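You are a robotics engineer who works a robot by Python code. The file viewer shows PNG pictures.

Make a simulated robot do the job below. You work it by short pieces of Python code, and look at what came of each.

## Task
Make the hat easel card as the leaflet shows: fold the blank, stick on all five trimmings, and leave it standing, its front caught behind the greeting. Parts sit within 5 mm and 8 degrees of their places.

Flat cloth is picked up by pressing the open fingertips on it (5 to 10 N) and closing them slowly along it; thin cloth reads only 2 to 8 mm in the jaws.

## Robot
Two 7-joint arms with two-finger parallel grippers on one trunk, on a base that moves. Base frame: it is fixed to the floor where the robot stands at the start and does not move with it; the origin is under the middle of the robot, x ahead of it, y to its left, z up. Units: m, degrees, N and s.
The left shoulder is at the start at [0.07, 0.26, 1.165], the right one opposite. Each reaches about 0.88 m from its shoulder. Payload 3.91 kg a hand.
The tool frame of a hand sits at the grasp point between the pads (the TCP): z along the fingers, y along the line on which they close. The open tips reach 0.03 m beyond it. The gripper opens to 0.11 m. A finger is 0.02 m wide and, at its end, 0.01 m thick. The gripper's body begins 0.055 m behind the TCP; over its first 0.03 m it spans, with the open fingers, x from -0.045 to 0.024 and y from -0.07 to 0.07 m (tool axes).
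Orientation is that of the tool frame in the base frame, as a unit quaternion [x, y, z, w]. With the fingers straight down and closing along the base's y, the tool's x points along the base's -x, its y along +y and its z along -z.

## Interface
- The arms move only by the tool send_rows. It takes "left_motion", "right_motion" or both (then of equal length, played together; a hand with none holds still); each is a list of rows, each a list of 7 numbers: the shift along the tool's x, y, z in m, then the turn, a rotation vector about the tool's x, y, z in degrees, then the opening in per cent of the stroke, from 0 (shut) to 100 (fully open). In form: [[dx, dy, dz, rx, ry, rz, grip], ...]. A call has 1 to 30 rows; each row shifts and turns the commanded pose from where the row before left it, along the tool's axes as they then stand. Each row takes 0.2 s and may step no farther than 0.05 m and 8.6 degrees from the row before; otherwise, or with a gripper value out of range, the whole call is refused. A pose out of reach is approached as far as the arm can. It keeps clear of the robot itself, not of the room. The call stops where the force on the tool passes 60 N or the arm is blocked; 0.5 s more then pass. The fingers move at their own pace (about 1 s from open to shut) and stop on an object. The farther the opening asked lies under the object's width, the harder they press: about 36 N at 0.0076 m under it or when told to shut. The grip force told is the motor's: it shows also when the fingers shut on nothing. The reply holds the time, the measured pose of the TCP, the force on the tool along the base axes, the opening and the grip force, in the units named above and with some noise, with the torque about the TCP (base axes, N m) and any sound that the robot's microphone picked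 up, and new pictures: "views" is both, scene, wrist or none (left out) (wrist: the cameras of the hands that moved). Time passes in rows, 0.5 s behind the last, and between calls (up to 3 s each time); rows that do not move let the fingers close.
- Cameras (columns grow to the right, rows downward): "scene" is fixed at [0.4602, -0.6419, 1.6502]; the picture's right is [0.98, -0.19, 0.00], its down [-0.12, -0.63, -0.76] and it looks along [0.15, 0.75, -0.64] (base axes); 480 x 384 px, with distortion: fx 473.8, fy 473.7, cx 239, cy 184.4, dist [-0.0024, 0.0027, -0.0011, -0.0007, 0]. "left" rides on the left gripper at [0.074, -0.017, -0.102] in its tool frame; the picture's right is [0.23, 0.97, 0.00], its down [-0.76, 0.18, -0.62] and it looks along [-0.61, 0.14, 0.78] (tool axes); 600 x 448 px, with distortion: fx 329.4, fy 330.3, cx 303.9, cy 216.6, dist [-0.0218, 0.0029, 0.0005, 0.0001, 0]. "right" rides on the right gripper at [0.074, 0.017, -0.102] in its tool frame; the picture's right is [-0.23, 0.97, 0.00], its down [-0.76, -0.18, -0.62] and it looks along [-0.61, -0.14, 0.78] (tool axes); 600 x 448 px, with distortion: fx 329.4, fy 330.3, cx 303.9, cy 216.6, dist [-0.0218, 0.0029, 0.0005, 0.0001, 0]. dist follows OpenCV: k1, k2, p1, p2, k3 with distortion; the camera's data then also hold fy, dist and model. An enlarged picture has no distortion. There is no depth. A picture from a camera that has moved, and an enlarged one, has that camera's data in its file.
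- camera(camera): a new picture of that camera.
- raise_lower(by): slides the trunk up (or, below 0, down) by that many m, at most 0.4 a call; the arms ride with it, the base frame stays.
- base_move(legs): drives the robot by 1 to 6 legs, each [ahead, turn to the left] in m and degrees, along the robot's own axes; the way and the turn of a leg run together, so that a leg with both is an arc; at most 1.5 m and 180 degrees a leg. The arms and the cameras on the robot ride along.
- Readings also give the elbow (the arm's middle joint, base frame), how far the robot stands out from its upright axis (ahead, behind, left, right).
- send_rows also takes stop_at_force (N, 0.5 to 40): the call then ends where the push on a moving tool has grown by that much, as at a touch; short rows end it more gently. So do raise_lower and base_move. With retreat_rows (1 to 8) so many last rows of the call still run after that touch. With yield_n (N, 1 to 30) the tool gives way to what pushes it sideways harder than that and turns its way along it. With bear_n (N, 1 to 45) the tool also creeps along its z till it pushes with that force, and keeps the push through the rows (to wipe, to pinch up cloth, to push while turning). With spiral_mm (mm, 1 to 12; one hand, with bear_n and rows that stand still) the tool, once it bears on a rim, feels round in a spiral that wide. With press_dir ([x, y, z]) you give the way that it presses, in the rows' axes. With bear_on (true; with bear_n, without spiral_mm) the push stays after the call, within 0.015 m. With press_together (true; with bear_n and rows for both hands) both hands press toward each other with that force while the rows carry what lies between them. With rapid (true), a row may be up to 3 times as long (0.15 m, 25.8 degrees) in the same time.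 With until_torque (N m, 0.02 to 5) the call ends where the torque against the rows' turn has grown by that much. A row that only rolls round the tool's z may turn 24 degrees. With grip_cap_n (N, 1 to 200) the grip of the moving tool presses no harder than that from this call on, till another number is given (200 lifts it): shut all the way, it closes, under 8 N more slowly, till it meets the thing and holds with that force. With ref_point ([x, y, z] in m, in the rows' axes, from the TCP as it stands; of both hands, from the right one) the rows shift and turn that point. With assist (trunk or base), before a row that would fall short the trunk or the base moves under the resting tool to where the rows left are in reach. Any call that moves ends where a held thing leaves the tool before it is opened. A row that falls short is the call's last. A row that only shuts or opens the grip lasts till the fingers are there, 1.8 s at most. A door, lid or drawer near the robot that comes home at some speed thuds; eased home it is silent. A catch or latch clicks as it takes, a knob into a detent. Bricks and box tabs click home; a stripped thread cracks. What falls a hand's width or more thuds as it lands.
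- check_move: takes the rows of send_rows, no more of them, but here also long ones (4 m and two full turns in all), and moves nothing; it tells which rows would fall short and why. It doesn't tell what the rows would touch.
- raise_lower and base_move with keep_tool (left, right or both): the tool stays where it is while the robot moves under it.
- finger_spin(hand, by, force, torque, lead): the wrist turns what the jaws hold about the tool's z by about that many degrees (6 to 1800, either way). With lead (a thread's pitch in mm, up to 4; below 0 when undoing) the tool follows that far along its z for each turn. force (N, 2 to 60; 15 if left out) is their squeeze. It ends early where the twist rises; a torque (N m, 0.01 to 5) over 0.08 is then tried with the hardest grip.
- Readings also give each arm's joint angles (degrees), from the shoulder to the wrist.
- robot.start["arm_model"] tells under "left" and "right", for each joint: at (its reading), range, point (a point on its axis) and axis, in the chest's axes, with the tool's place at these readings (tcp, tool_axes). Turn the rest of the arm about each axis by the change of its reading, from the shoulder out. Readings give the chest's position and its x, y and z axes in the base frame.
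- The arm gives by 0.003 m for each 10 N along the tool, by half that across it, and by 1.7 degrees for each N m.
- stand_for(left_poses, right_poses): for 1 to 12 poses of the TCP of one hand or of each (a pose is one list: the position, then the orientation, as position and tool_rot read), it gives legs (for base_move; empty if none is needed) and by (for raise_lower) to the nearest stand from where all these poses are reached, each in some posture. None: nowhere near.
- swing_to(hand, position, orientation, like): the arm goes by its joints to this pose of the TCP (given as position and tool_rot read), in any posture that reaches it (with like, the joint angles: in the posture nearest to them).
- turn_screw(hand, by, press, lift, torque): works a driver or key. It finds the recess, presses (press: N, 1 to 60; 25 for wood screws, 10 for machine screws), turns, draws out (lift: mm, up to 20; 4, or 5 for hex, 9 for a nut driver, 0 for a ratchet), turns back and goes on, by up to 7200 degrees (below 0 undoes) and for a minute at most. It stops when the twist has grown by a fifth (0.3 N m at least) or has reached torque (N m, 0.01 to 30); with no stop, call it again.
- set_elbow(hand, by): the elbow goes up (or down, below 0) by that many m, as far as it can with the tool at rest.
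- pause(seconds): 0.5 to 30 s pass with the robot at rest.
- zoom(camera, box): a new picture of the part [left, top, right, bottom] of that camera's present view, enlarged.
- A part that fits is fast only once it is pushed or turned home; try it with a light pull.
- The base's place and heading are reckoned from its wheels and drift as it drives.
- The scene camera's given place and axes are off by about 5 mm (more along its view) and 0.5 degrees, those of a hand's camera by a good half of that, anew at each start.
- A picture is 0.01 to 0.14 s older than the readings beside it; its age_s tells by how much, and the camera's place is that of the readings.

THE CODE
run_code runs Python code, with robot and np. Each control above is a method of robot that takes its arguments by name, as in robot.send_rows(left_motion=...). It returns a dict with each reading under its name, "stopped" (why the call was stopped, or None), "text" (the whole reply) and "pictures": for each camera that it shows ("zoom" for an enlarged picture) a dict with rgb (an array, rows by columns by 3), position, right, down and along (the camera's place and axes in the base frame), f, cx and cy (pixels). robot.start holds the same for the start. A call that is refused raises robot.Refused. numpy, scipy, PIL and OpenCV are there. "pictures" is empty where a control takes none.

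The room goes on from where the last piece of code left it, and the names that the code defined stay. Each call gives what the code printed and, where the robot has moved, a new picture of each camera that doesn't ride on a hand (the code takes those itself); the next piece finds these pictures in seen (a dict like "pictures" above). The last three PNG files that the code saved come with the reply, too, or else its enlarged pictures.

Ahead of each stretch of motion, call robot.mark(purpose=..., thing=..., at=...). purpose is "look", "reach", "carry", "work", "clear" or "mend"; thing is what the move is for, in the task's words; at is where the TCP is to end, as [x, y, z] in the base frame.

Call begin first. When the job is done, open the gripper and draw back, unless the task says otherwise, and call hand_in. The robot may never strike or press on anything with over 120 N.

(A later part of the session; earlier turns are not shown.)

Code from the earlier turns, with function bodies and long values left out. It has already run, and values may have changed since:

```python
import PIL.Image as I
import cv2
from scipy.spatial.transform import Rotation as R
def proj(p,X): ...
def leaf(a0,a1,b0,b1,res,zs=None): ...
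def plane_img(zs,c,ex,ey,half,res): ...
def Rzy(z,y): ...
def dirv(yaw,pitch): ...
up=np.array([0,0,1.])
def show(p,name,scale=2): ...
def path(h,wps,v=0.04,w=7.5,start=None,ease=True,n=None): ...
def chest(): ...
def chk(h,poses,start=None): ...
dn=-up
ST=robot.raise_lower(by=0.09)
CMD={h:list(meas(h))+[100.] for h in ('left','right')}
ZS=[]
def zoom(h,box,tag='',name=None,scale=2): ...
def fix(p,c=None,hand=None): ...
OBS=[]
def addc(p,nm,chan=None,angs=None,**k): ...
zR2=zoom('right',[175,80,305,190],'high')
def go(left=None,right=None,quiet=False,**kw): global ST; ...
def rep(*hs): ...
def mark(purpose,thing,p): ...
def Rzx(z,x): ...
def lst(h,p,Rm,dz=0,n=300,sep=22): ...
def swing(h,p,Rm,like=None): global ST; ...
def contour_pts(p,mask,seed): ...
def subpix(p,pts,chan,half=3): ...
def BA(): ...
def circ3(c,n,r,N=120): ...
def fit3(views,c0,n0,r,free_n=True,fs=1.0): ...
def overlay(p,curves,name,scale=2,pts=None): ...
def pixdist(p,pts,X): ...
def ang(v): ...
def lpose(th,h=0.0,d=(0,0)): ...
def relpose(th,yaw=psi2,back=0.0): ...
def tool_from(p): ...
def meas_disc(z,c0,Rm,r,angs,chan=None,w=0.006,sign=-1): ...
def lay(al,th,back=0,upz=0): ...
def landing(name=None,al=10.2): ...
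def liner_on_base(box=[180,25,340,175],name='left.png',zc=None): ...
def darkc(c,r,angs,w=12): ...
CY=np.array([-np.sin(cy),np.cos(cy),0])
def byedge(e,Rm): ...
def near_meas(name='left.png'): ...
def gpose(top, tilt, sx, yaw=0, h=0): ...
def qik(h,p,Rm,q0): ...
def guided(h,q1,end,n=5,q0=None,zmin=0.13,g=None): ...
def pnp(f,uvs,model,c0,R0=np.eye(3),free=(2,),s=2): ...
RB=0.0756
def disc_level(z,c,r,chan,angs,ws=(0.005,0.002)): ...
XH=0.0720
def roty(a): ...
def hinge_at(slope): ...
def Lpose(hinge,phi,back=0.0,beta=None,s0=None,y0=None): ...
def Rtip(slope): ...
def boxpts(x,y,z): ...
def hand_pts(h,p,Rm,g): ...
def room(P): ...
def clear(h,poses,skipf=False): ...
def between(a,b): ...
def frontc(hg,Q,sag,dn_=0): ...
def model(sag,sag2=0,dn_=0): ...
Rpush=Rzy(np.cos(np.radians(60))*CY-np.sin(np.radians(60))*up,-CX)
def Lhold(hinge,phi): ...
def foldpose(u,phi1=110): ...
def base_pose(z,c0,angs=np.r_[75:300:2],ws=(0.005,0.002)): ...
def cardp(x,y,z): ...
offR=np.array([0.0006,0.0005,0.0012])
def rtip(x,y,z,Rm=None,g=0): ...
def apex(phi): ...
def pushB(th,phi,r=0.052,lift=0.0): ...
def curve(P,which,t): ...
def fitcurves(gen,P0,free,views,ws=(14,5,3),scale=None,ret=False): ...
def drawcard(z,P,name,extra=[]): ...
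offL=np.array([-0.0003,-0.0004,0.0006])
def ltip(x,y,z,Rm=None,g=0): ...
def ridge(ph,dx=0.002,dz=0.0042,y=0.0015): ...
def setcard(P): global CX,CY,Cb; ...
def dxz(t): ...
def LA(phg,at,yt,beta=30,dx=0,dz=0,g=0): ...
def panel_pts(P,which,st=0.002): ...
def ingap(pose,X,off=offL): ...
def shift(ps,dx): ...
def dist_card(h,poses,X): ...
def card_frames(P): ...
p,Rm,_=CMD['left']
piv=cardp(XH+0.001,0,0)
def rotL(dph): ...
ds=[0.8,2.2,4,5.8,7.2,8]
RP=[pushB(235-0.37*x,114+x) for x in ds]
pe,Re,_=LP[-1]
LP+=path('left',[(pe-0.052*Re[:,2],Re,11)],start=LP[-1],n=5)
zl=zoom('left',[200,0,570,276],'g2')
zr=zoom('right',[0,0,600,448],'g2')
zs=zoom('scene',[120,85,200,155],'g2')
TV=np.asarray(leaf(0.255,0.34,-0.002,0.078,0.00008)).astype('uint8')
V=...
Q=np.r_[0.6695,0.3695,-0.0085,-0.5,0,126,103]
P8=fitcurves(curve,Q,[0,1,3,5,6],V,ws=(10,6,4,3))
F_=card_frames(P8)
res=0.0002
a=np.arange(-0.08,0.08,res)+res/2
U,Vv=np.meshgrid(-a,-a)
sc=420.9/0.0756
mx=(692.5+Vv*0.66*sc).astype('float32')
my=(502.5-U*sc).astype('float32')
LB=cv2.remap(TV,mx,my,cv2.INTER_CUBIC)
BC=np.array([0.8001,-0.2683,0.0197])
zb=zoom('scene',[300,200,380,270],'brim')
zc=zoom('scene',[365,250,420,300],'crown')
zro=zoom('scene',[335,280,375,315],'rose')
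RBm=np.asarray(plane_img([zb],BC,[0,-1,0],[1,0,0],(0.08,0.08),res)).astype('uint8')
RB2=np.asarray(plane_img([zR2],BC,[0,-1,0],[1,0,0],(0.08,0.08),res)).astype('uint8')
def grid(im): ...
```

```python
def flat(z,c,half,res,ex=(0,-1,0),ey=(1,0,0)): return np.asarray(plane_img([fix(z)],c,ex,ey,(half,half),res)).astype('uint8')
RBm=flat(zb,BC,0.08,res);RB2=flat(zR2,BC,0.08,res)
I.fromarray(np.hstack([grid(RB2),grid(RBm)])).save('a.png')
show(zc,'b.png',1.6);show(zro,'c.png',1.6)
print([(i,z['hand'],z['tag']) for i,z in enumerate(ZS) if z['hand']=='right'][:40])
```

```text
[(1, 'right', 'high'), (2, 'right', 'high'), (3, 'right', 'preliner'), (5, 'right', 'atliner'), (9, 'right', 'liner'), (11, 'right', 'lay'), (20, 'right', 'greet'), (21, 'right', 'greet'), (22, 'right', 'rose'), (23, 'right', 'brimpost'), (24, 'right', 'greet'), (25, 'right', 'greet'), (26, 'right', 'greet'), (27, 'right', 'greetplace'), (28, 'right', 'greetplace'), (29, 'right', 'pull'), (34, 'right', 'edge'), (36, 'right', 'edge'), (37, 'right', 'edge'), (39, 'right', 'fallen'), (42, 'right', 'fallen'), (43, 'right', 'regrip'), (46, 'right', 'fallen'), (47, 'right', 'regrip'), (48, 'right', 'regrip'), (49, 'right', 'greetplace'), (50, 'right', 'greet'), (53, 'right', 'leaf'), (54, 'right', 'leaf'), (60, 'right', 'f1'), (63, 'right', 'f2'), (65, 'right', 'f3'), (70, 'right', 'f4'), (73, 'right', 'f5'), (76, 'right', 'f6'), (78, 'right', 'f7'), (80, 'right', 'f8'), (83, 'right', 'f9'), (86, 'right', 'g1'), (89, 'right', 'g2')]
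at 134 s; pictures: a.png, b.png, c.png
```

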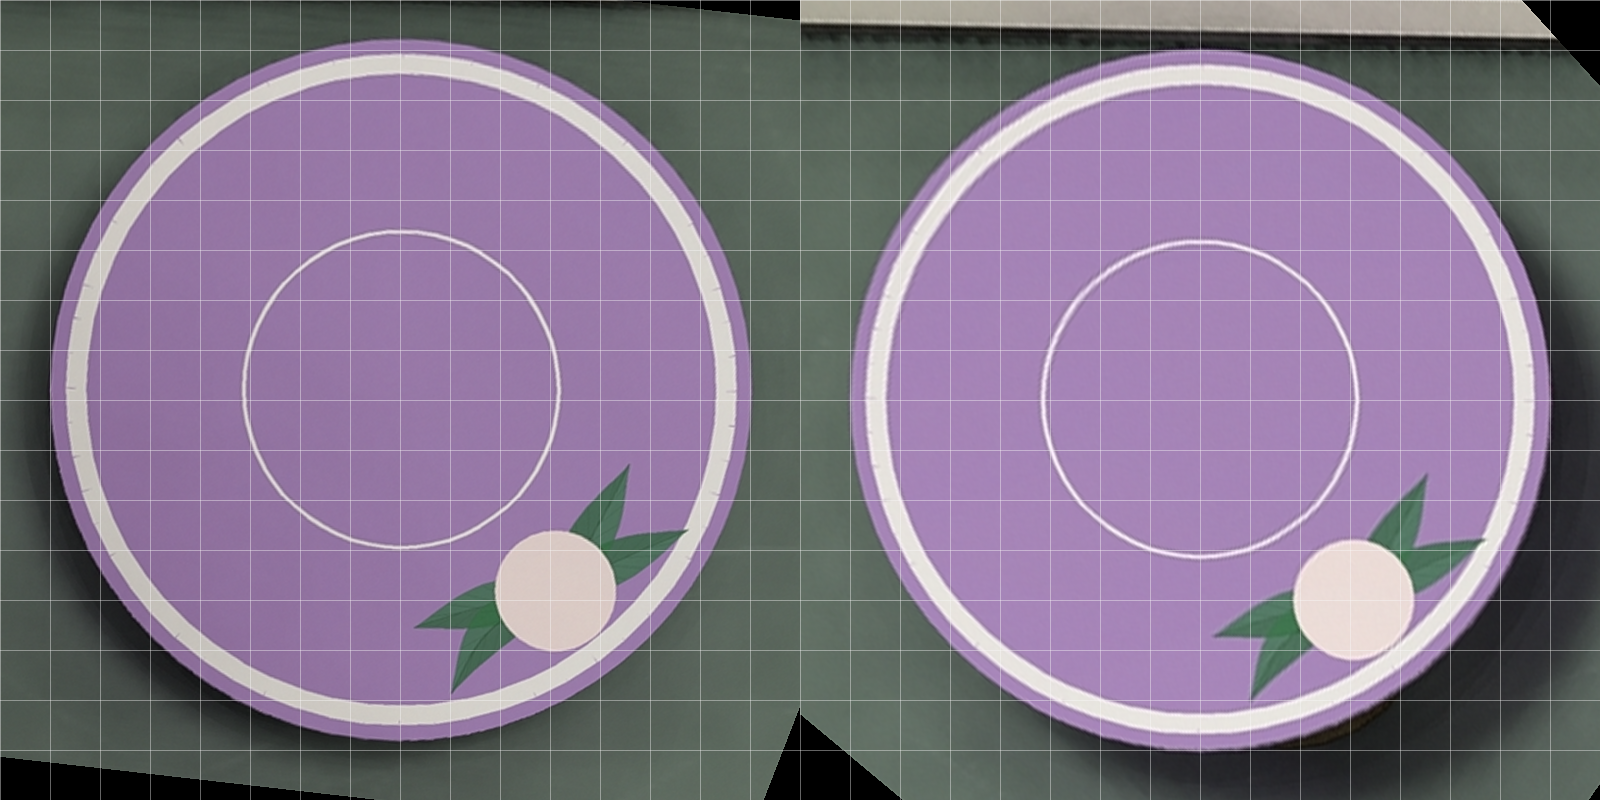

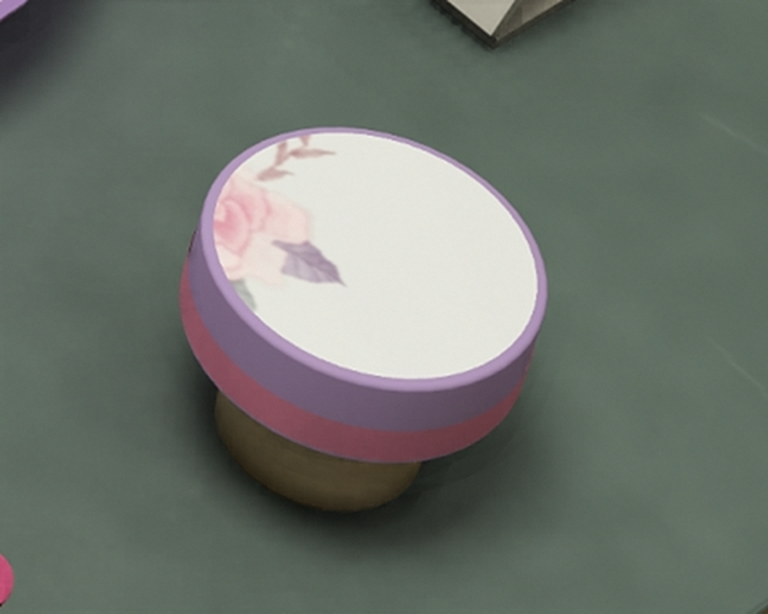

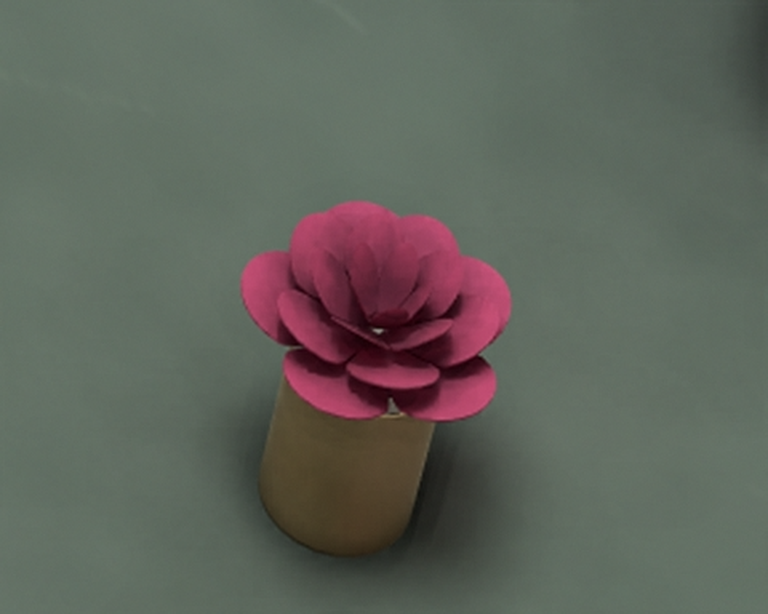

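```python
room0=room
def room(P):
    d=room0(P)
    def cyl(c,r,h): return np.hypot(np.maximum(np.hypot(P[:,0]-c[0],P[:,1]-c[1])-r,0),np.maximum(P[:,2]-h,0))
    for k,v in OBS.items(): d[k]=cyl(*v)
    return d
OBS={'lpost':((0.63,-0.268),0.03,0.019),'gpost':((0.594,-0.423),0.014,0.019),'rose':((0.6936,-0.4228),0.017,0.034),'crown':((0.80,-0.42),0.03,0.04),'bpost':((0.779,-0.268),0.03,0.019),'soap':((0.83,-0.04),0.025,0.03)}
def bpick(yaw,pitch,flip=1,rt=0.051,g=58,zc=None):
    d=dirv(yaw,0);z=dirv(yaw,pitch);Rm=Rzy(z,flip*dn);t=np.radians(pitch)
    zc=zc or 0.0193+0.063*np.sin(t)
    tip=np.r_[BC[:2],zc]-d*(rt-g*0.00055*np.sin(t));return tip-0.03*z-offR,Rm,g
for yaw in (15,25,35,45):
    for flip in (1,-1):
        ps=bpick(yaw,19,flip);pre=(ps[0]-0.035*dirv(yaw,0)+[0,0,0.004],ps[1],58)
        print(yaw,flip,clear('right',[ps,pre]));lst('right',ps[0],ps[1])
```

```text
15 1 {'f-table': (7, 0), 'f-lpost': (6, 1), 'f-bpost': (2, 0), 'h-table': (7, 0), 'h-lpost': (0, 0), 'c-rose': (13, 0)}
     [-24  64  -9 101  10  -2 -31] score 16 elbow [ 0.29 -0.41  0.25]
     [-11  75 -37 100  28  -4 -23] score 16 elbow [ 0.34 -0.42  0.3 ]
     [-24  49  11 101 -13  -2 -42] score 16 elbow [ 0.26 -0.36  0.19]
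     [  8  79 -64 100  36  -5 -19] score 16 elbow [ 0.37 -0.42  0.32]
     [ 28  79 -89  99  42  -7 -16] score 16 elbow [ 0.39 -0.42  0.33]
15 -1 {'f-table': (7, 0), 'f-lpost': (6, 1), 'f-bpost': (2, 0), 'h-table': (7, 0), 'h-lpost': (0, 0)}
     [-24  64  -9 101  10  -2 149] score 16 elbow [ 0.29 -0.41  0.25]
     [-24  49  12 101 -13  -2 138] score 16 elbow [ 0.26 -0.36  0.19]
     [-16  34  29 100 -37  -6 127] score 16 elbow [ 0.26 -0.29  0.12]
     [ -5  21  47  97 -61 -14 116] score 16 elbow [ 0.31 -0.22  0.08]
     [-11  75 -38 100  28  -4 158] score 14 elbow [ 0.34 -0.42  0.3 ]
25 1 {'f-table': (7, 0), 'f-bpost': (3, 0), 'h-table': (7, 0), 'h-lpost': (18, 0), 'h-gpost': (16, 1), 'c-rose': (6, 0)}
     [-22  66  -8  93   2  13 -31] score 16 elbow [ 0.31 -0.41  0.26]
     [-12  75 -32  93  20  12 -23] score 16 elbow [ 0.34 -0.42  0.3 ]
     [  3  79 -55  92  29  10 -18] score 16 elbow [ 0.36 -0.43  0.32]
     [-20  51  14  93 -24  11 -45] score 16 elbow [ 0.28 -0.37  0.2 ]
     [ 24  80 -82  92  36   9 -14] score 16 elbow [ 0.38 -0.42  0.34]
25 -1 {'f-table': (7, 0), 'f-bpost': (3, 0), 'h-table': (7, 0), 'h-lpost': (18, 0), 'h-gpost': (16, 1)}
     [-22  66  -8  93   3  13 149] score 16 elbow [ 0.31 -0.41  0.26]
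     [-20  51  14  93 -24  11 135] score 16 elbow [ 0.28 -0.37  0.19]
     [-12  38  31  90 -49   5 123] score 16 elbow [ 0.29 -0.31  0.13]
     [-10  76 -35  93  21  12 158] score 14 elbow [ 0.34 -0.42  0.31]
     [  0  26  49  86 -73  -8 111] score 11 elbow [ 0.34 -0.25  0.09]
35 1 {'f-table': (7, 0), 'f-bpost': (5, 0), 'h-table': (7, 0), 'h-gpost': (6, 1), 'h-rose': (23, 0), 'c-rose': (6, 0)}
     [-13  70 -18  84   0  28 -31] score 16 elbow [ 0.34 -0.41  0.28]
     [ -2  76 -41  84  16  27 -22] score 16 elbow [ 0.36 -0.42  0.31]
     [-15  60   4  83 -24  26 -45] score 16 elbow [ 0.32 -0.39  0.23]
     [ 14  78 -64  83  26  26 -17] score 16 elbow [ 0.38 -0.42  0.32]
     [ 31  79 -87  82  33  24 -13] score 16 elbow [ 0.39 -0.42  0.33]
35 -1 {'f-table': (7, 0), 'f-bpost': (5, 0), 'h-table': (7, 0), 'h-gpost': (6, 1), 'h-rose': (17, 0)}
     [-13  70 -18  84   0  28 149] score 16 elbow [ 0.34 -0.41  0.28]
     [-15  60   3  83 -23  26 136] score 16 elbow [ 0.32 -0.39  0.23]
     [ -9  48  22  79 -51  19 120] score 16 elbow [ 0.32 -0.35  0.18]
     [ -2  76 -40  84  15  27 157] score 15 elbow [ 0.36 -0.42  0.31]
     [  0  38  38  74 -73   6 107] score 11 elbow [ 0.35 -0.31  0.13]
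45 1 {'f-table': (7, 0), 'f-rose': (9, 1), 'f-bpost': (7, 0), 'h-table': (7, 0), 'h-gpost': (6, 1), 'h-rose': (0, 0), 'c-rose': (15, 0), 'c-crown': (28, 0), 'w-rose': (25, 0)}
     [  5  73 -38  73   1  43 -31] score 16 elbow [ 0.37 -0.41  0.29]
     [ 19  76 -64  73  18  42 -20] score 16 elbow [ 0.39 -0.42  0.31]
     [ -2  66 -14  72 -25  41 -47] score 16 elbow [ 0.36 -0.4   0.26]
     [ 35  76 -87  71  30  40 -12] score 16 elbow [ 0.41 -0.41  0.32]
     [  50   74 -111   69   43   37   -4] score 16 elbow [ 0.43 -0.41  0.33]
45 -1 {'f-table': (7, 0), 'f-rose': (9, 1), 'f-bpost': (7, 0), 'h-table': (7, 0), 'h-gpost': (6, 1), 'h-rose': (0, 0), 'w-rose': (25, 0)}
     [  5  73 -37  73   0  43 148] score 16 elbow [ 0.37 -0.41  0.29]
     [ -2  67 -15  72 -23  42 134] score 16 elbow [ 0.36 -0.4   0.26]
     [ -1  59   2  68 -48  36 118] score 16 elbow [ 0.36 -0.38  0.23]
     [ 18  75 -61  73  16  42 159] score 13 elbow [ 0.39 -0.42  0.31]
     [  6  51  18  60 -71  24 102] score 13 elbow [ 0.38 -0.35  0.19]
at 134 s; pictures: none, as the robot has not moved
```

```python
setcard(P8)
YB=28;GAM=28
def Fb(eta,sig,rho=0):
    """brim axes u,v,n as columns: yaw eta, then slope sig about v, roll rho about u"""
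    return R.from_euler('z',eta,degrees=True).as_matrix()@R.from_euler('y',-sig,degrees=True).as_matrix()@R.from_euler('x',rho,degrees=True).as_matrix()
def rgrip(c,F,flip=-1,rt=0.048,g=0):
    u,v,n=F.T;z=u*np.cos(np.radians(YB))+v*np.sin(np.radians(YB));return np.array(c)-z*(rt+0.03)-offR,Rzy(z,-flip*n),g
def lgrip(c,F,rt=0.047,g=0,gam=None):
    gam=np.radians(GAM if gam is None else gam);u,v,n=F.T;z=-v*np.cos(gam)-u*np.sin(gam);return np.array(c)-z*(rt+0.03)-offL,Rzy(z,n),g
F_=card_frames(P8);Cfin=F_['m'].copy();Ffin=Fb(P8[3],49)
LFIN=lgrip(Cfin,Ffin);print('final left',LFIN[0],clear('left',[LFIN]));lst('left',LFIN[0],LFIN[1])
print('left now',ST['left_joint angles'])
for c,eta,sig,rho in [((0.68,0.30,0.17),20,20,0),((0.68,0.30,0.17),25,0,0),((0.68,0.32,0.17),15,30,0),((0.66,0.33,0.17),25,25,-10)]:
    F=Fb(eta,sig,rho);a=lgrip(c,F);print(c,eta,sig,rho,'left');lst('left',a[0],a[1])
    for flip in (1,-1):
        b=rgrip(c,F,flip);print('  right',flip,between(a,b),clear('right',[b]));lst('right',b[0],b[1])
```

```text
final left [0.724  0.4364 0.0777] {}
     [  78   28 -117   55  -32   77 -109] score 30 elbow [0.55 0.65 0.34]
     [  77   24 -113   46  -55   79 -129] score 29 elbow [0.56 0.62 0.33]
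     [  79   30 -124   58   -9   77  -91] score 23 elbow [0.55 0.66 0.34]
     [  79   29 -132   58   15   77  -73] score 15 elbow [0.55 0.65 0.34]
     [  69   24 -132   37   69   85  -24] score 15 elbow [0.54 0.62 0.27]
left now [77.2, 53.9, -119.9, 91.9, 0.2, 29.7, -158.7]
(0.68, 0.3, 0.17) 20 20 0 left
     [ 67  45 -84  89 -29  52 -59] score 55 elbow [0.47 0.73 0.31]
     [  77   45 -105   91   -5   53  -47] score 42 elbow [0.49 0.73 0.35]
     [ 57  41 -61  86 -53  47 -71] score 31 elbow [0.47 0.71 0.27]
     [  86   42 -125   90   18   53  -36] score 22 elbow [0.5  0.72 0.38]
     [ 48  33 -38  81 -78  38 -83] score 6 elbow [0.47 0.67 0.22]
  right 1 86 {'h-ring': (19, 0)}
     [ 12  23 -66 113  28   3 -84] score 7 elbow [ 0.4  -0.17  0.07]
     [ -1  15 -44 114   6   4 -90] score 7 elbow [ 0.32 -0.14  0.05]
     [ -9   3 -25 113 -17   4 -96] score 7 elbow [ 0.27 -0.07  0.04]
     [ -13  -11   -7  113  -40    1 -103] score 6 elbow [0.24 0.01 0.05]
     [ 27  26 -90 112  50   0 -79] score 6 elbow [ 0.47 -0.18  0.11]
  right -1 86 {'h-ring': (19, 0)}
     [ 10  22 -63 113  25   3  95] score 7 elbow [ 0.39 -0.17  0.07]
     [ -3  12 -39 114  -1   4  88] score 7 elbow [ 0.31 -0.12  0.05]
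     [-11  -2 -18 113 -26   3  81] score 7 elbow [ 0.25 -0.05  0.04]
     [ 24  26 -86 112  46   0 100] score 6 elbow [ 0.46 -0.18  0.1 ]
     [  39   24 -109  111   66   -4  105] score 4 elbow [ 0.53 -0.17  0.14]
(0.68, 0.3, 0.17) 25 0 0 left
     [  70   45 -106   89   11   55  -23] score 40 elbow [0.47 0.73 0.32]
     [ 61  46 -87  89 -11  55 -35] score 40 elbow [0.46 0.73 0.29]
     [ 53  44 -68  87 -34  53 -47] score 40 elbow [0.45 0.72 0.25]
     [ 45  38 -49  84 -56  48 -58] score 28 elbow [0.44 0.69 0.22]
     [  80   40 -130   87   40   52   -8] score 17 elbow [0.51 0.71 0.35]
  right 1 86 {}
     [  53   28 -117  126   63  -29  -65] score 18 elbow [ 0.58 -0.18  0.2 ]
     [ 38  31 -94 127  43 -28 -66] score 17 elbow [ 0.52 -0.21  0.15]
     [ -7  -6 -10 127 -42 -28 -76] score 17 elbow [ 0.27 -0.03  0.04]
     [ 22  29 -71 127  24 -27 -68] score 17 elbow [ 0.45 -0.21  0.11]
     [ -2  10 -29 127 -19 -27 -73] score 17 elbow [ 0.32 -0.11  0.05]
  right -1 86 {}
     [  55   27 -121  126   66  -29  116] score 18 elbow [ 0.59 -0.18  0.21]
     [ 40  31 -97 127  45 -28 114] score 17 elbow [ 0.53 -0.21  0.16]
     [ -7  -5 -11 127 -41 -28 105] score 17 elbow [ 0.27 -0.03  0.04]
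     [ 24  30 -74 127  27 -27 112] score 17 elbow [ 0.46 -0.21  0.11]
     [ -1  12 -31 127 -16 -27 107] score 17 elbow [ 0.32 -0.12  0.05]
(0.68, 0.32, 0.17) 15 30 0 left
     [ 74  45 -92  87 -30  56 -70] score 54 elbow [0.49 0.73 0.34]
     [  84   44 -112   88   -6   57  -57] score 35 elbow [0.49 0.73 0.38]
     [ 64  42 -69  83 -56  51 -84] score 28 elbow [0.48 0.71 0.3 ]
     [  92   40 -132   88   20   57  -43] score 15 elbow [0.51 0.71 0.41]
     [ 56  35 -47  77 -79  41 -95] score 5 elbow [0.49 0.68 0.26]
  right 1 86 {'h-table': (20, 0), 'h-ring': (0, 0), 'w-table': (16, 0), 'w-ring': (9, 0)}
  right -1 86 {'h-table': (20, 0), 'h-ring': (0, 0), 'w-table': (16, 0), 'w-ring': (10, 0)}
(0.66, 0.33, 0.17) 25 25 -10 left
     [  70   50 -100   92   -4   57  -58] score 46 elbow [0.45 0.75 0.32]
     [ 59  50 -79  91 -26  55 -69] score 46 elbow [0.44 0.75 0.29]
     [ 50  46 -58  89 -49  52 -81] score 35 elbow [0.43 0.73 0.25]
     [  79   48 -120   92   19   56  -47] score 27 elbow [0.47 0.74 0.36]
     [ 43  39 -38  84 -71  45 -91] score 13 elbow [0.43 0.7  0.21]
  right 1 86 {'h-ring': (19, 0)}
     [  9  19 -61 112  18   3 -97] score 8 elbow [ 0.38 -0.16  0.06]
     [  -3   10  -39  113   -5    4 -103] score 8 elbow [ 0.31 -0.11  0.04]
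     [ -11   -4  -19  112  -30    2 -110] score 7 elbow [ 0.25 -0.03  0.05]
     [ 23  24 -84 112  40   1 -91] score 7 elbow [ 0.46 -0.17  0.09]
     [  38   22 -107  110   61   -3  -86] score 4 elbow [ 0.52 -0.15  0.13]
  right -1 86 {'h-ring': (19, 0)}
     [ 10  20 -63 112  20   3  84] score 8 elbow [ 0.39 -0.16  0.06]
     [ -2  11 -42 113  -2   4  78] score 8 elbow [ 0.32 -0.12  0.05]
     [-10  -1 -22 112 -26   3  71] score 7 elbow [ 0.26 -0.05  0.04]
     [ 28  24 -91 111  47   0  91] score 6 elbow [ 0.48 -0.17  0.1 ]
     [-13 -17  -3 111 -51  -1  64] score 6 elbow [0.23 0.04 0.06]
at 134 s; pictures: none, as the robot has not moved
```

```python
YB=28
BP=bpick(YB,19,-1,rt=0.0505,g=58);dB=dirv(YB,0)
BPRE=(BP[0]-0.032*dB+[0,0,0.0],BP[1],58)
BHI=(BPRE[0]-0.012*dB+[0,0,0.05],BP[1],58)
print(clear('right',[BP,BPRE,BHI]))
qs=lst('right',BHI[0],BHI[1])
p0=CMD['right'][0]
W0=[(p0+np.array([-0.012,0,0.012]),Rpush,0),(p0+np.array([-0.02,-0.035,0.075]),Rpush,0)]
q0=qik('right',W0[-1][0],Rpush,ST['right_joint angles']);print(q0.round())
for q1 in qs[:4]:
    W=guided('right',q1,BHI,n=5,q0=q0,zmin=0.13)
    W=[(w[0],w[1],g) for w,g in zip(W,(0,20,45,58,58))]
    RP=path('right',W0+W+[BPRE],v=0.045,w=8)
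    print(q1.round(),len(RP),[w[0].round(2) for w in W],clear('right',RP));print(chk('right',RP))
```

```text
{'f-table': (7, 0), 'f-bpost': (3, 0), 'h-table': (7, 0), 'h-lpost': (26, 0), 'h-gpost': (5, 1), 'h-rose': (28, 0)}
     [-26  48  34  97 -42  13 134] score 36 elbow [ 0.25 -0.37  0.19]
     [-38  61  22  99 -16  17 145] score 27 elbow [ 0.25 -0.41  0.27]
     [-13  38  46  94 -66   5 124] score 18 elbow [ 0.28 -0.32  0.14]
     [-50  76  10  99  14  17 157] score 15 elbow [ 0.29 -0.44  0.34]
     [-47  89 -12  98  36  14 166] score 6 elbow [ 0.35 -0.44  0.39]
[ 83.   6. -95. 102. -56. -14.  98.]
[-26.  48.  34.  97. -42.  13. 134.] 33 [array([0.64, 0.35, 0.15]), array([0.71, 0.26, 0.15]), array([0.76, 0.09, 0.13]), array([ 0.75, -0.12,  0.13]), array([ 0.7 , -0.32,  0.1 ])] {'f-table': (7, 32), 'h-table': (7, 32), 'h-gpost': (5, 32)}
every row is in reach
[-38.  61.  22.  99. -16.  17. 145.] 33 [array([0.64, 0.34, 0.13]), array([0.71, 0.24, 0.13]), array([0.74, 0.05, 0.13]), array([ 0.72, -0.16,  0.13]), array([ 0.7 , -0.32,  0.1 ])] {'f-table': (7, 32), 'h-table': (7, 32), 'h-gpost': (5, 32)}
every row is in reach
[-13.  38.  46.  94. -66.   5. 124.] 33 [array([0.65, 0.35, 0.17]), array([0.73, 0.28, 0.19]), array([0.79, 0.11, 0.15]), array([ 0.78, -0.11,  0.13]), array([ 0.7 , -0.32,  0.1 ])] {'f-table': (7, 32), 'h-table': (7, 32), 'h-gpost': (5, 32)}
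every row is in reach
[-50.  76.  10.  99.  14.  17. 157.] 32 [array([0.64, 0.32, 0.13]), array([0.71, 0.19, 0.13]), array([ 0.72, -0.02,  0.13]), array([ 0.7 , -0.23,  0.13]), array([ 0.7 , -0.32,  0.1 ])] {'f-table': (7, 31), 'h-table': (7, 31), 'h-gpost': (5, 31)}
every row is in reach
at 134 s; pictures: scene
```

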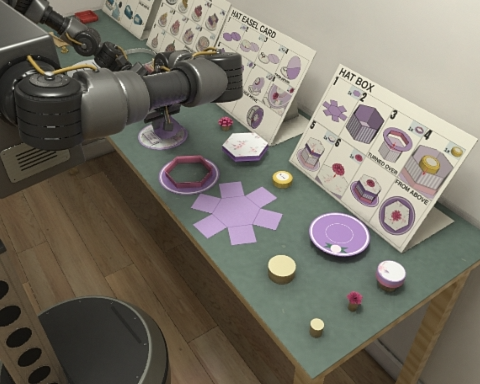

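```python
YB=26
BP=bpick(YB,19,-1,rt=0.0510,g=58);dB=dirv(YB,0)
BPRE=(BP[0]-0.027*dB,BP[1],58)
BHI=(BPRE[0]-0.008*dB+[0,0,0.06],BP[1],58)
BMID=(BPRE[0]-0.003*dB+[0,0,0.022],BP[1],58)
print(clear('right',[BP,BPRE,BMID,BHI]))
W=guided('right',[-34,58,24,99,-22,14,142],BHI,n=5,q0=q0,zmin=0.135)
W=[(w[0],w[1],g) for w,g in zip(W,(0,20,45,58,58))]
RP=path('right',W0+W+[BMID],v=0.047,w=8.2)
print(len(RP),clear('right',RP),chk('right',RP),min(between(CMD['left'],x) for x in RP[:10]))
print(dist_card('right',RP[:12],np.vstack([panel_pts(P8,'A'),panel_pts(P8,'B')])))
mark('reach','brim',BP[0])
go(right=RP,grip_cap_n=200)
zl=zoom('left',[200,0,570,276],'h1');zs=zoom('scene',[125,95,205,160],'h1');zr=zoom('right',[0,0,600,448],'h1')
V=[(zl,[('B',np.arange(-40,88,2)),('base',np.r_[80:200:2]),('ridge',np.arange(15,88,3)),('A',np.arange(25,88,3))]),(zs,[('B',np.r_[-88:-25:3,30:88:3]),('base',np.arange(130,320,3)),('ridge',np.arange(-88,88,3))])]
P9=fitcurves(curve,P8,[0,1,3,5,6],V,ws=(8,4,3));F_=card_frames(P9);print('tip',(F_['m']+RB*F_['b']-F_['c']))
show(zl,'a.png');show(zs,'b.png');overlay(fix(zr),[circ3(BC,up,0.07)],'c.png')
```

```text
{'f-table': (7, 0), 'f-bpost': (3, 0), 'h-table': (7, 0), 'h-lpost': (21, 0), 'h-gpost': (14, 1)}
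33 {'f-table': (29, 32), 'h-table': (29, 32), 'h-lpost': (25, 32), 'h-gpost': (27, 32)} every row is in reach 75
[16, 40, 64, 69, 74, 77, 80, 81, 75, 69, 66, 68]
right p [ 0.7101 -0.3126  0.0694] err mm [-0.5 -0.4 -1. ] deg [ 0.  -0.3 -0.3] F [ 0.1 -0.5  0.5] gap 0.0635 grip 0.1 
   q [12.1, 84.2, -72.2, 94.9, 38.1, 11.1, 165.5] elbow [ 0.36 -0.43  0.36]
["right joints allow a turn about the tool's z of: [0.0, -340.0]"]
fit [  0.6686   0.3681  -0.0085   0.3327   0.     124.0485 103.2145] n 327 median px 0.71, inliers 0.62
tip [-0.0196 -0.0001  0.0041]
at 141 s; pictures: scene, a.png, b.png, c.png
```

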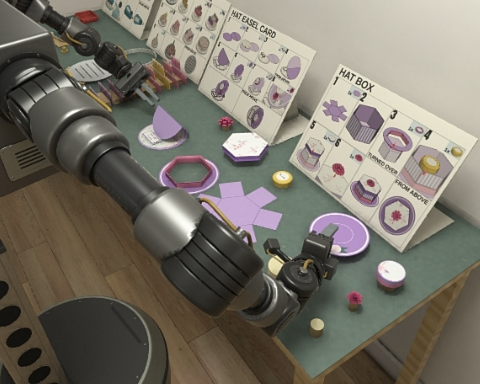

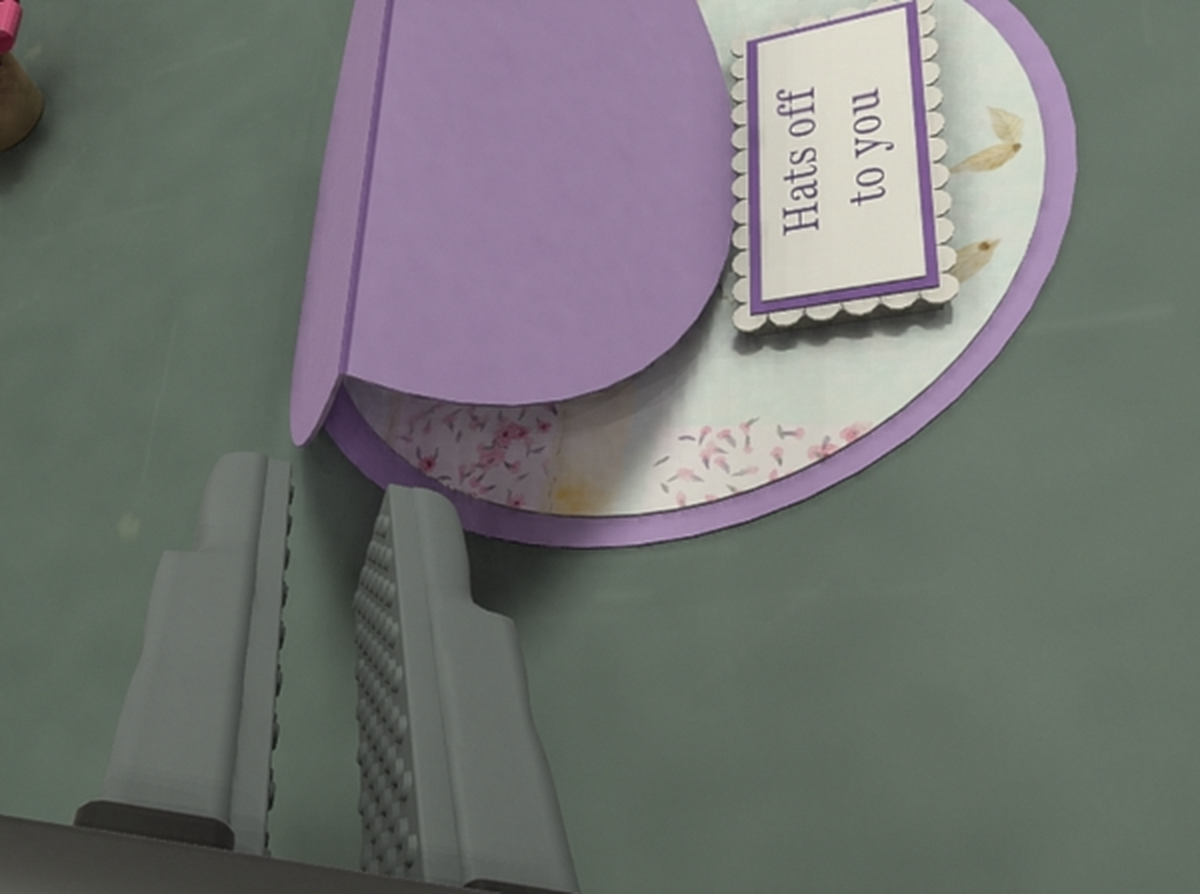

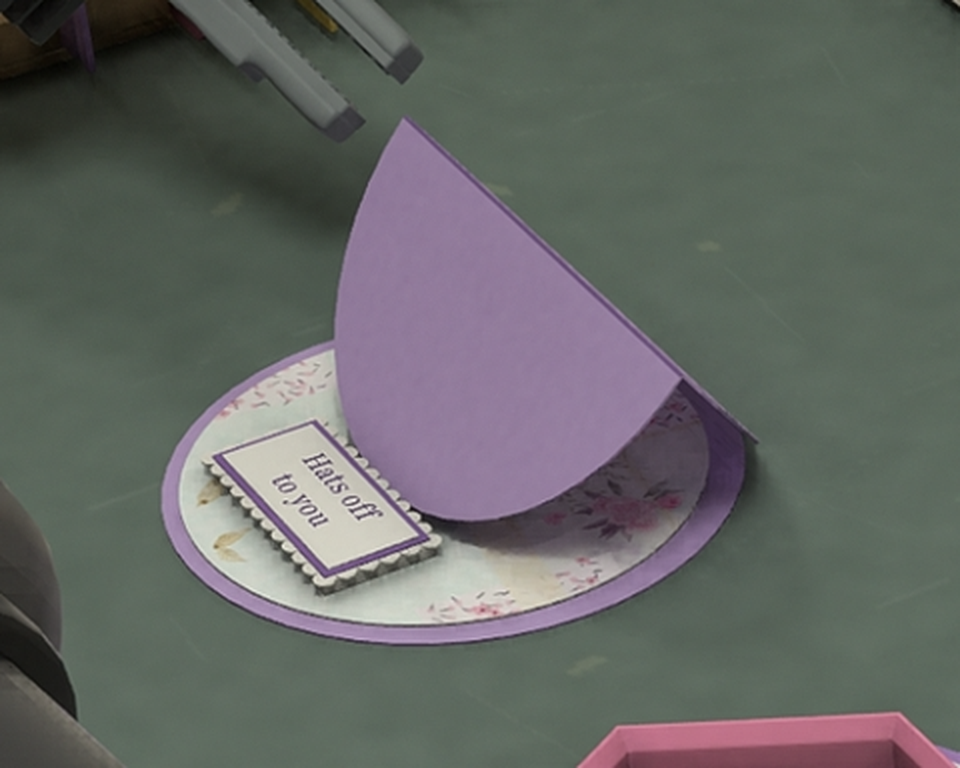

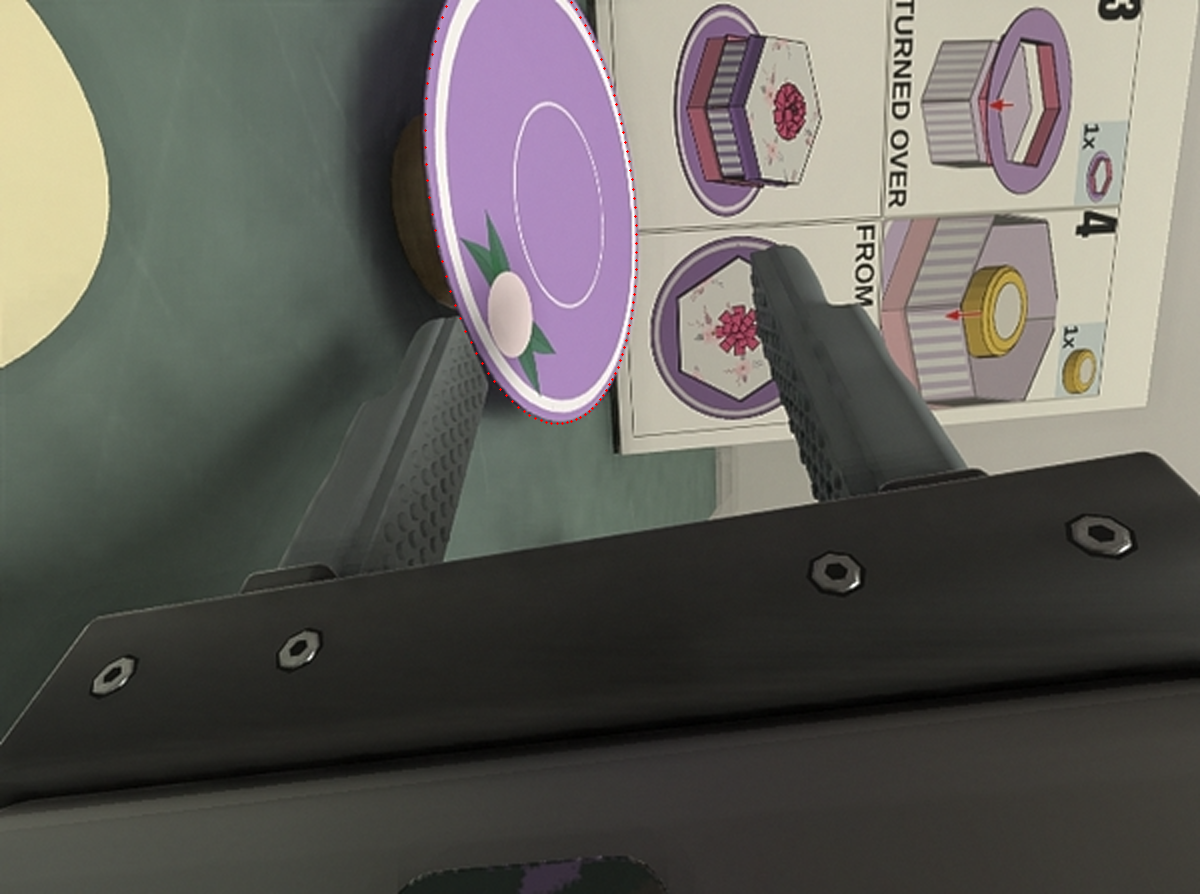

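```python
RP=path('right',[(BPRE[0]+[0,0,0.003],BP[1],58),(BPRE[0]+0.008*dB,BP[1],58),BP],v=0.008)
print(len(RP),chk('right',RP),clear('right',RP))
go(right=RP,stop_at_force=5)
zr=zoom('right',[120,0,480,270],'h2');overlay(fix(zr),[circ3(BC,up,0.07)],'c.png')
zs=zoom('scene',[290,200,380,280],'h2');show(zs,'b.png')
```

```text
7 every row is in reach {'f-table': (7, 4), 'f-bpost': (3, 6), 'h-table': (7, 4), 'h-lpost': (20, 4), 'h-gpost': (15, 2)}
right p [ 0.7387 -0.2999  0.0482] err mm [ 1.2 -0.9 -0.2] deg [ 0.  -0.  -0.3] F [ 0.6  0.2 -0.1] gap 0.0635 grip 0.1 
   q [20.0, 79.2, -76.8, 90.2, 34.8, 10.6, 165.0] elbow [ 0.38 -0.42  0.33]
["right joints allow a turn about the tool's z of: [10.0, -340.0]"]
at 144 s; pictures: scene, c.png, b.png
```

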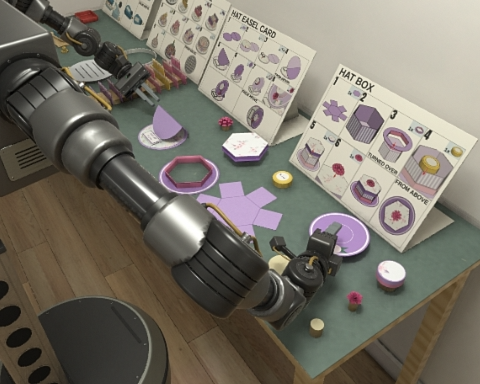

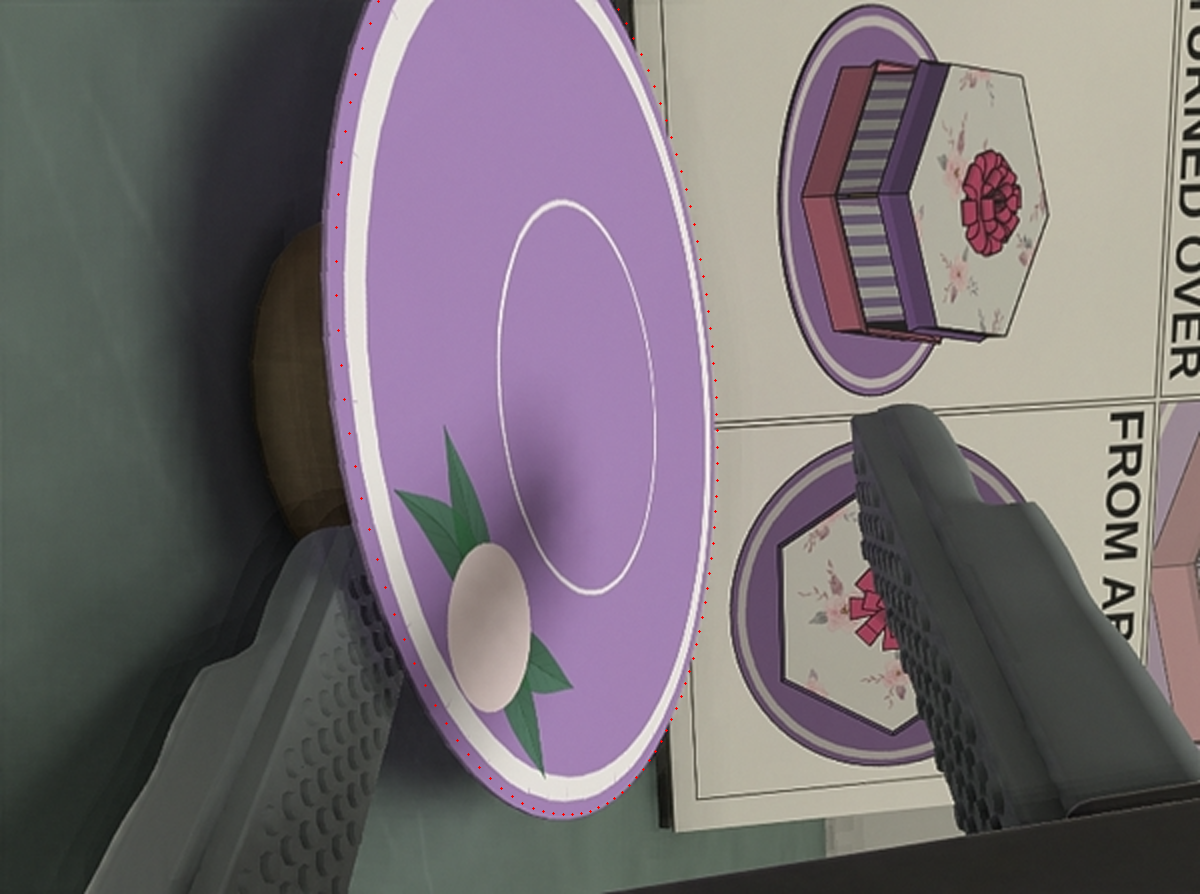

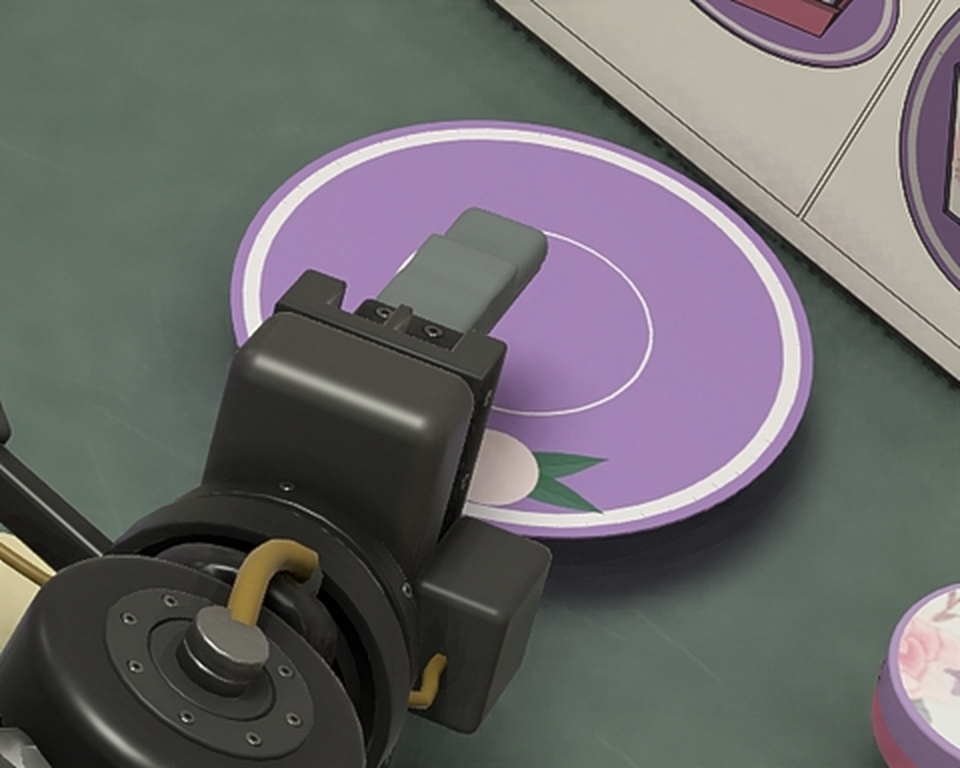

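```python
gs=[51,44,37,30,23,16,10,5,0,0,0];dz=[0,0,0,0,0,0,0.0005,0.0012,0.002,0.002,0.002]
RP=[(BP[0]+[0,0,z_],BP[1],g) for g,z_ in zip(gs,dz)]
go(right=RP)
zr=zoom('right',[120,0,480,270],'h3');show(zr,'c.png')
zs=zoom('scene',[290,195,380,275],'h3');show(zs,'b.png')
```

```text
right p [ 0.7369 -0.2987  0.0497] err mm [-0.6  0.4 -0.7] deg [ 0.1  0.1 -0.4] F [ 0.5 -0.3  0.1] gap 0.0001 grip 34.8 
   q [20.1, 79.6, -76.6, 90.8, 34.2, 10.4, 165.1] elbow [ 0.38 -0.42  0.34]
["right joints allow a turn about the tool's z of: [10.0, -340.0]"]
at 147 s; pictures: scene, c.png, b.png
```

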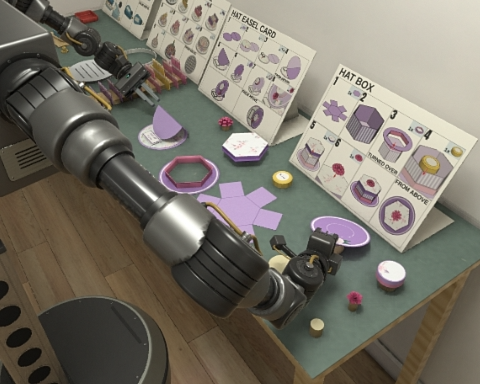

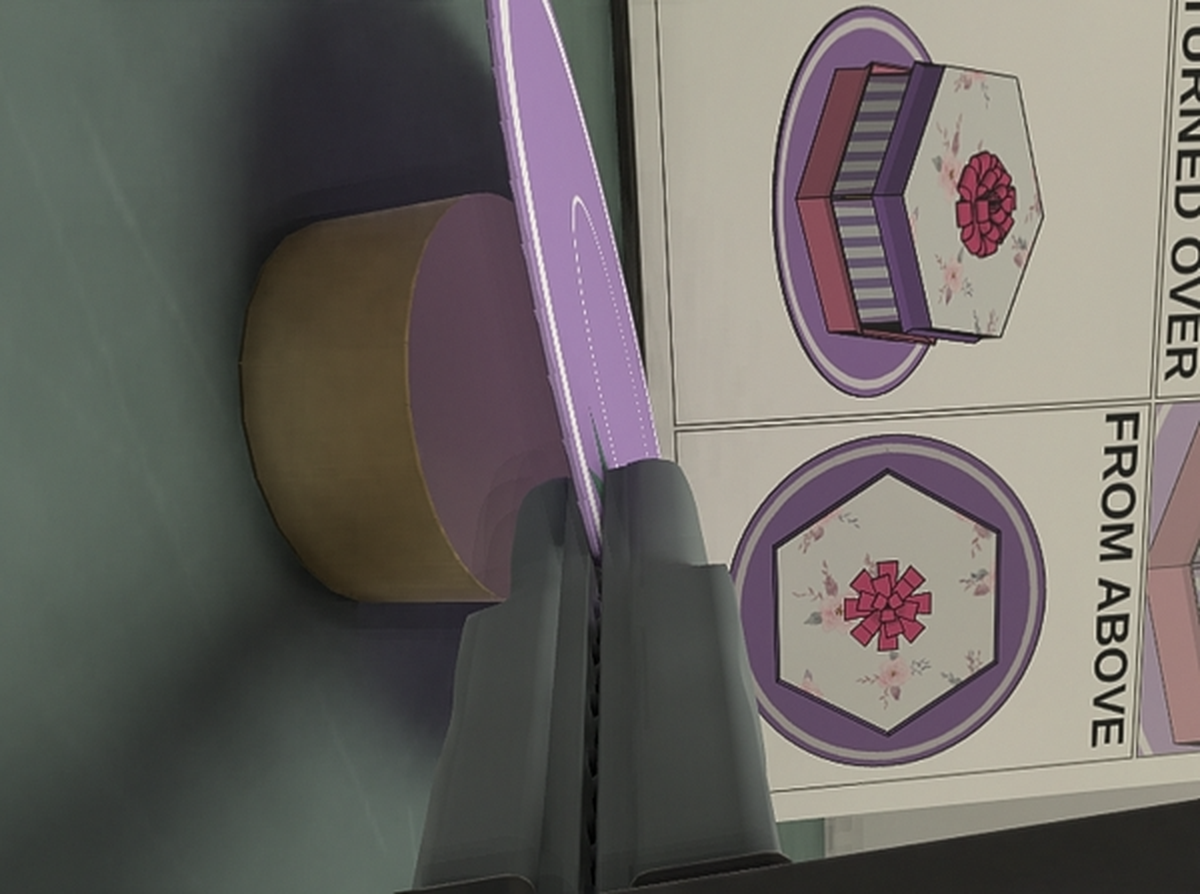

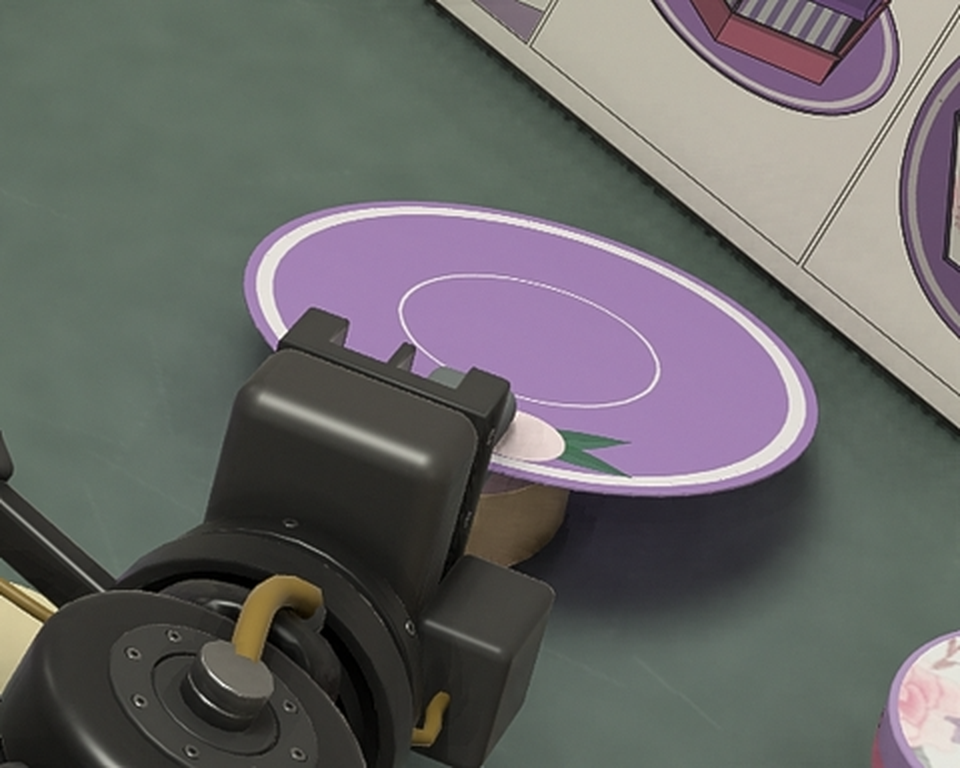

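```python
def Frot(x): return R.from_rotvec(np.radians(x)).as_matrix()
def fitbrim(views,c0,F0,free=(0,1,2,3,4),ws=(10,5,3),rad=0.070,lift=0.0):
    """views: (zoom,[(radius,angles)]) ; returns centre of top face and axes"""
    def gen(P,which,t):
        F=Frot(P[3:6])@F0;t=np.radians(np.asarray(t,float))[:,None];return P[:3]+which*(np.cos(t)*F[:,0]+np.sin(t)*F[:,1])
    P=fitcurves(gen,np.r_[c0,0,0,0],free,views,ws=ws);return P[:3],Frot(P[3:6])@F0
MK=np.array([[-0.0402,-0.0307],[-0.0150,-0.0454],[-0.0282,-0.0572],[-0.0604,-0.0104],[-0.0474,-0.0028]])  # spot, leaf tips (u,v)
def brimpts(c,F,uv): return c+np.asarray(uv)@F[:,:2].T
def spotc(c,F):
    t=np.radians(np.arange(0,360,10));return brimpts(c,F,MK[0]+0.012*np.c_[np.cos(t),np.sin(t)])
def drawbrim(z,c,F,name,extra=[]):
    t=np.radians(np.arange(0,360,3));e=np.c_[np.cos(t),np.sin(t)]
    overlay(fix(z),[brimpts(c,F,0.07*e),brimpts(c,F,0.0316*e),spotc(c,F)]+extra,name,pts=proj(fix(z),brimpts(c,F,MK)))
TPL=RB2.copy()   # brim print, centre at pixel (401,390), 0.2 mm a pixel
def brimturn(z,c,F,mask=None):
    """turn and shift of the print against the template"""
    im=np.asarray(plane_img([fix(z)],c,-F[:,1],F[:,0],(0.08,0.08),0.0002)).astype('float32')
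    f=lambda x:cv2.GaussianBlur(np.clip((x[...,1]-x[...,0])/(x.sum(2)+30)*10,0,0.6),(0,0),2)
    T=cv2.warpAffine(TPL.astype('float32'),np.float32([[1,0,-1.5],[0,1,9.5]]),(800,800));yy,xx=np.mgrid[:800,:800];m=(np.hypot(xx-399.5,yy-399.5)<330)&(np.hypot(xx-553,yy-600)<175)
    a,b=f(im),f(T);an=np.arange(-12,12.01,0.2)
    sc=[(a*cv2.warpAffine(b*m,cv2.getRotationMatrix2D((399.5,399.5),float(t),1),(800,800))).sum() for t in an]
    t=an[int(np.argmax(sc))];print('print turned by %.1f'%t);return F@R.from_euler('z',t,degrees=True).as_matrix()
p,Rm,_=CMD['right'];p=p+offR
z_,n_=Rm[:,2],Rm[:,1];u_=z_*np.cos(np.radians(YB))-np.cross(n_,z_)*np.sin(np.radians(YB));F0=np.stack([u_,np.cross(n_,u_),n_],1)
c0=p+z_*(0.03+0.05)
c1,F1=fitbrim([(zs,[(0.07,np.r_[-115:110:3]),(0.0316,np.r_[-130:130:4])])],c0,F0,free=(0,1,2))
F1=brimturn(zs,c1,F1);drawbrim(zs,c1,F1,'a.png');drawbrim(zr,c1,F1,'b.png')
print('in tool',Rm.T@(c1-p))
```

```text
fit [ 0.8177 -0.2572  0.0083  0.      0.      0.    ] n 140 median px 0.43, inliers 0.79
print turned by -0.0
in tool [ 0.0023 -0.0117  0.0989]
at 147 s; pictures: a.png, b.png
```

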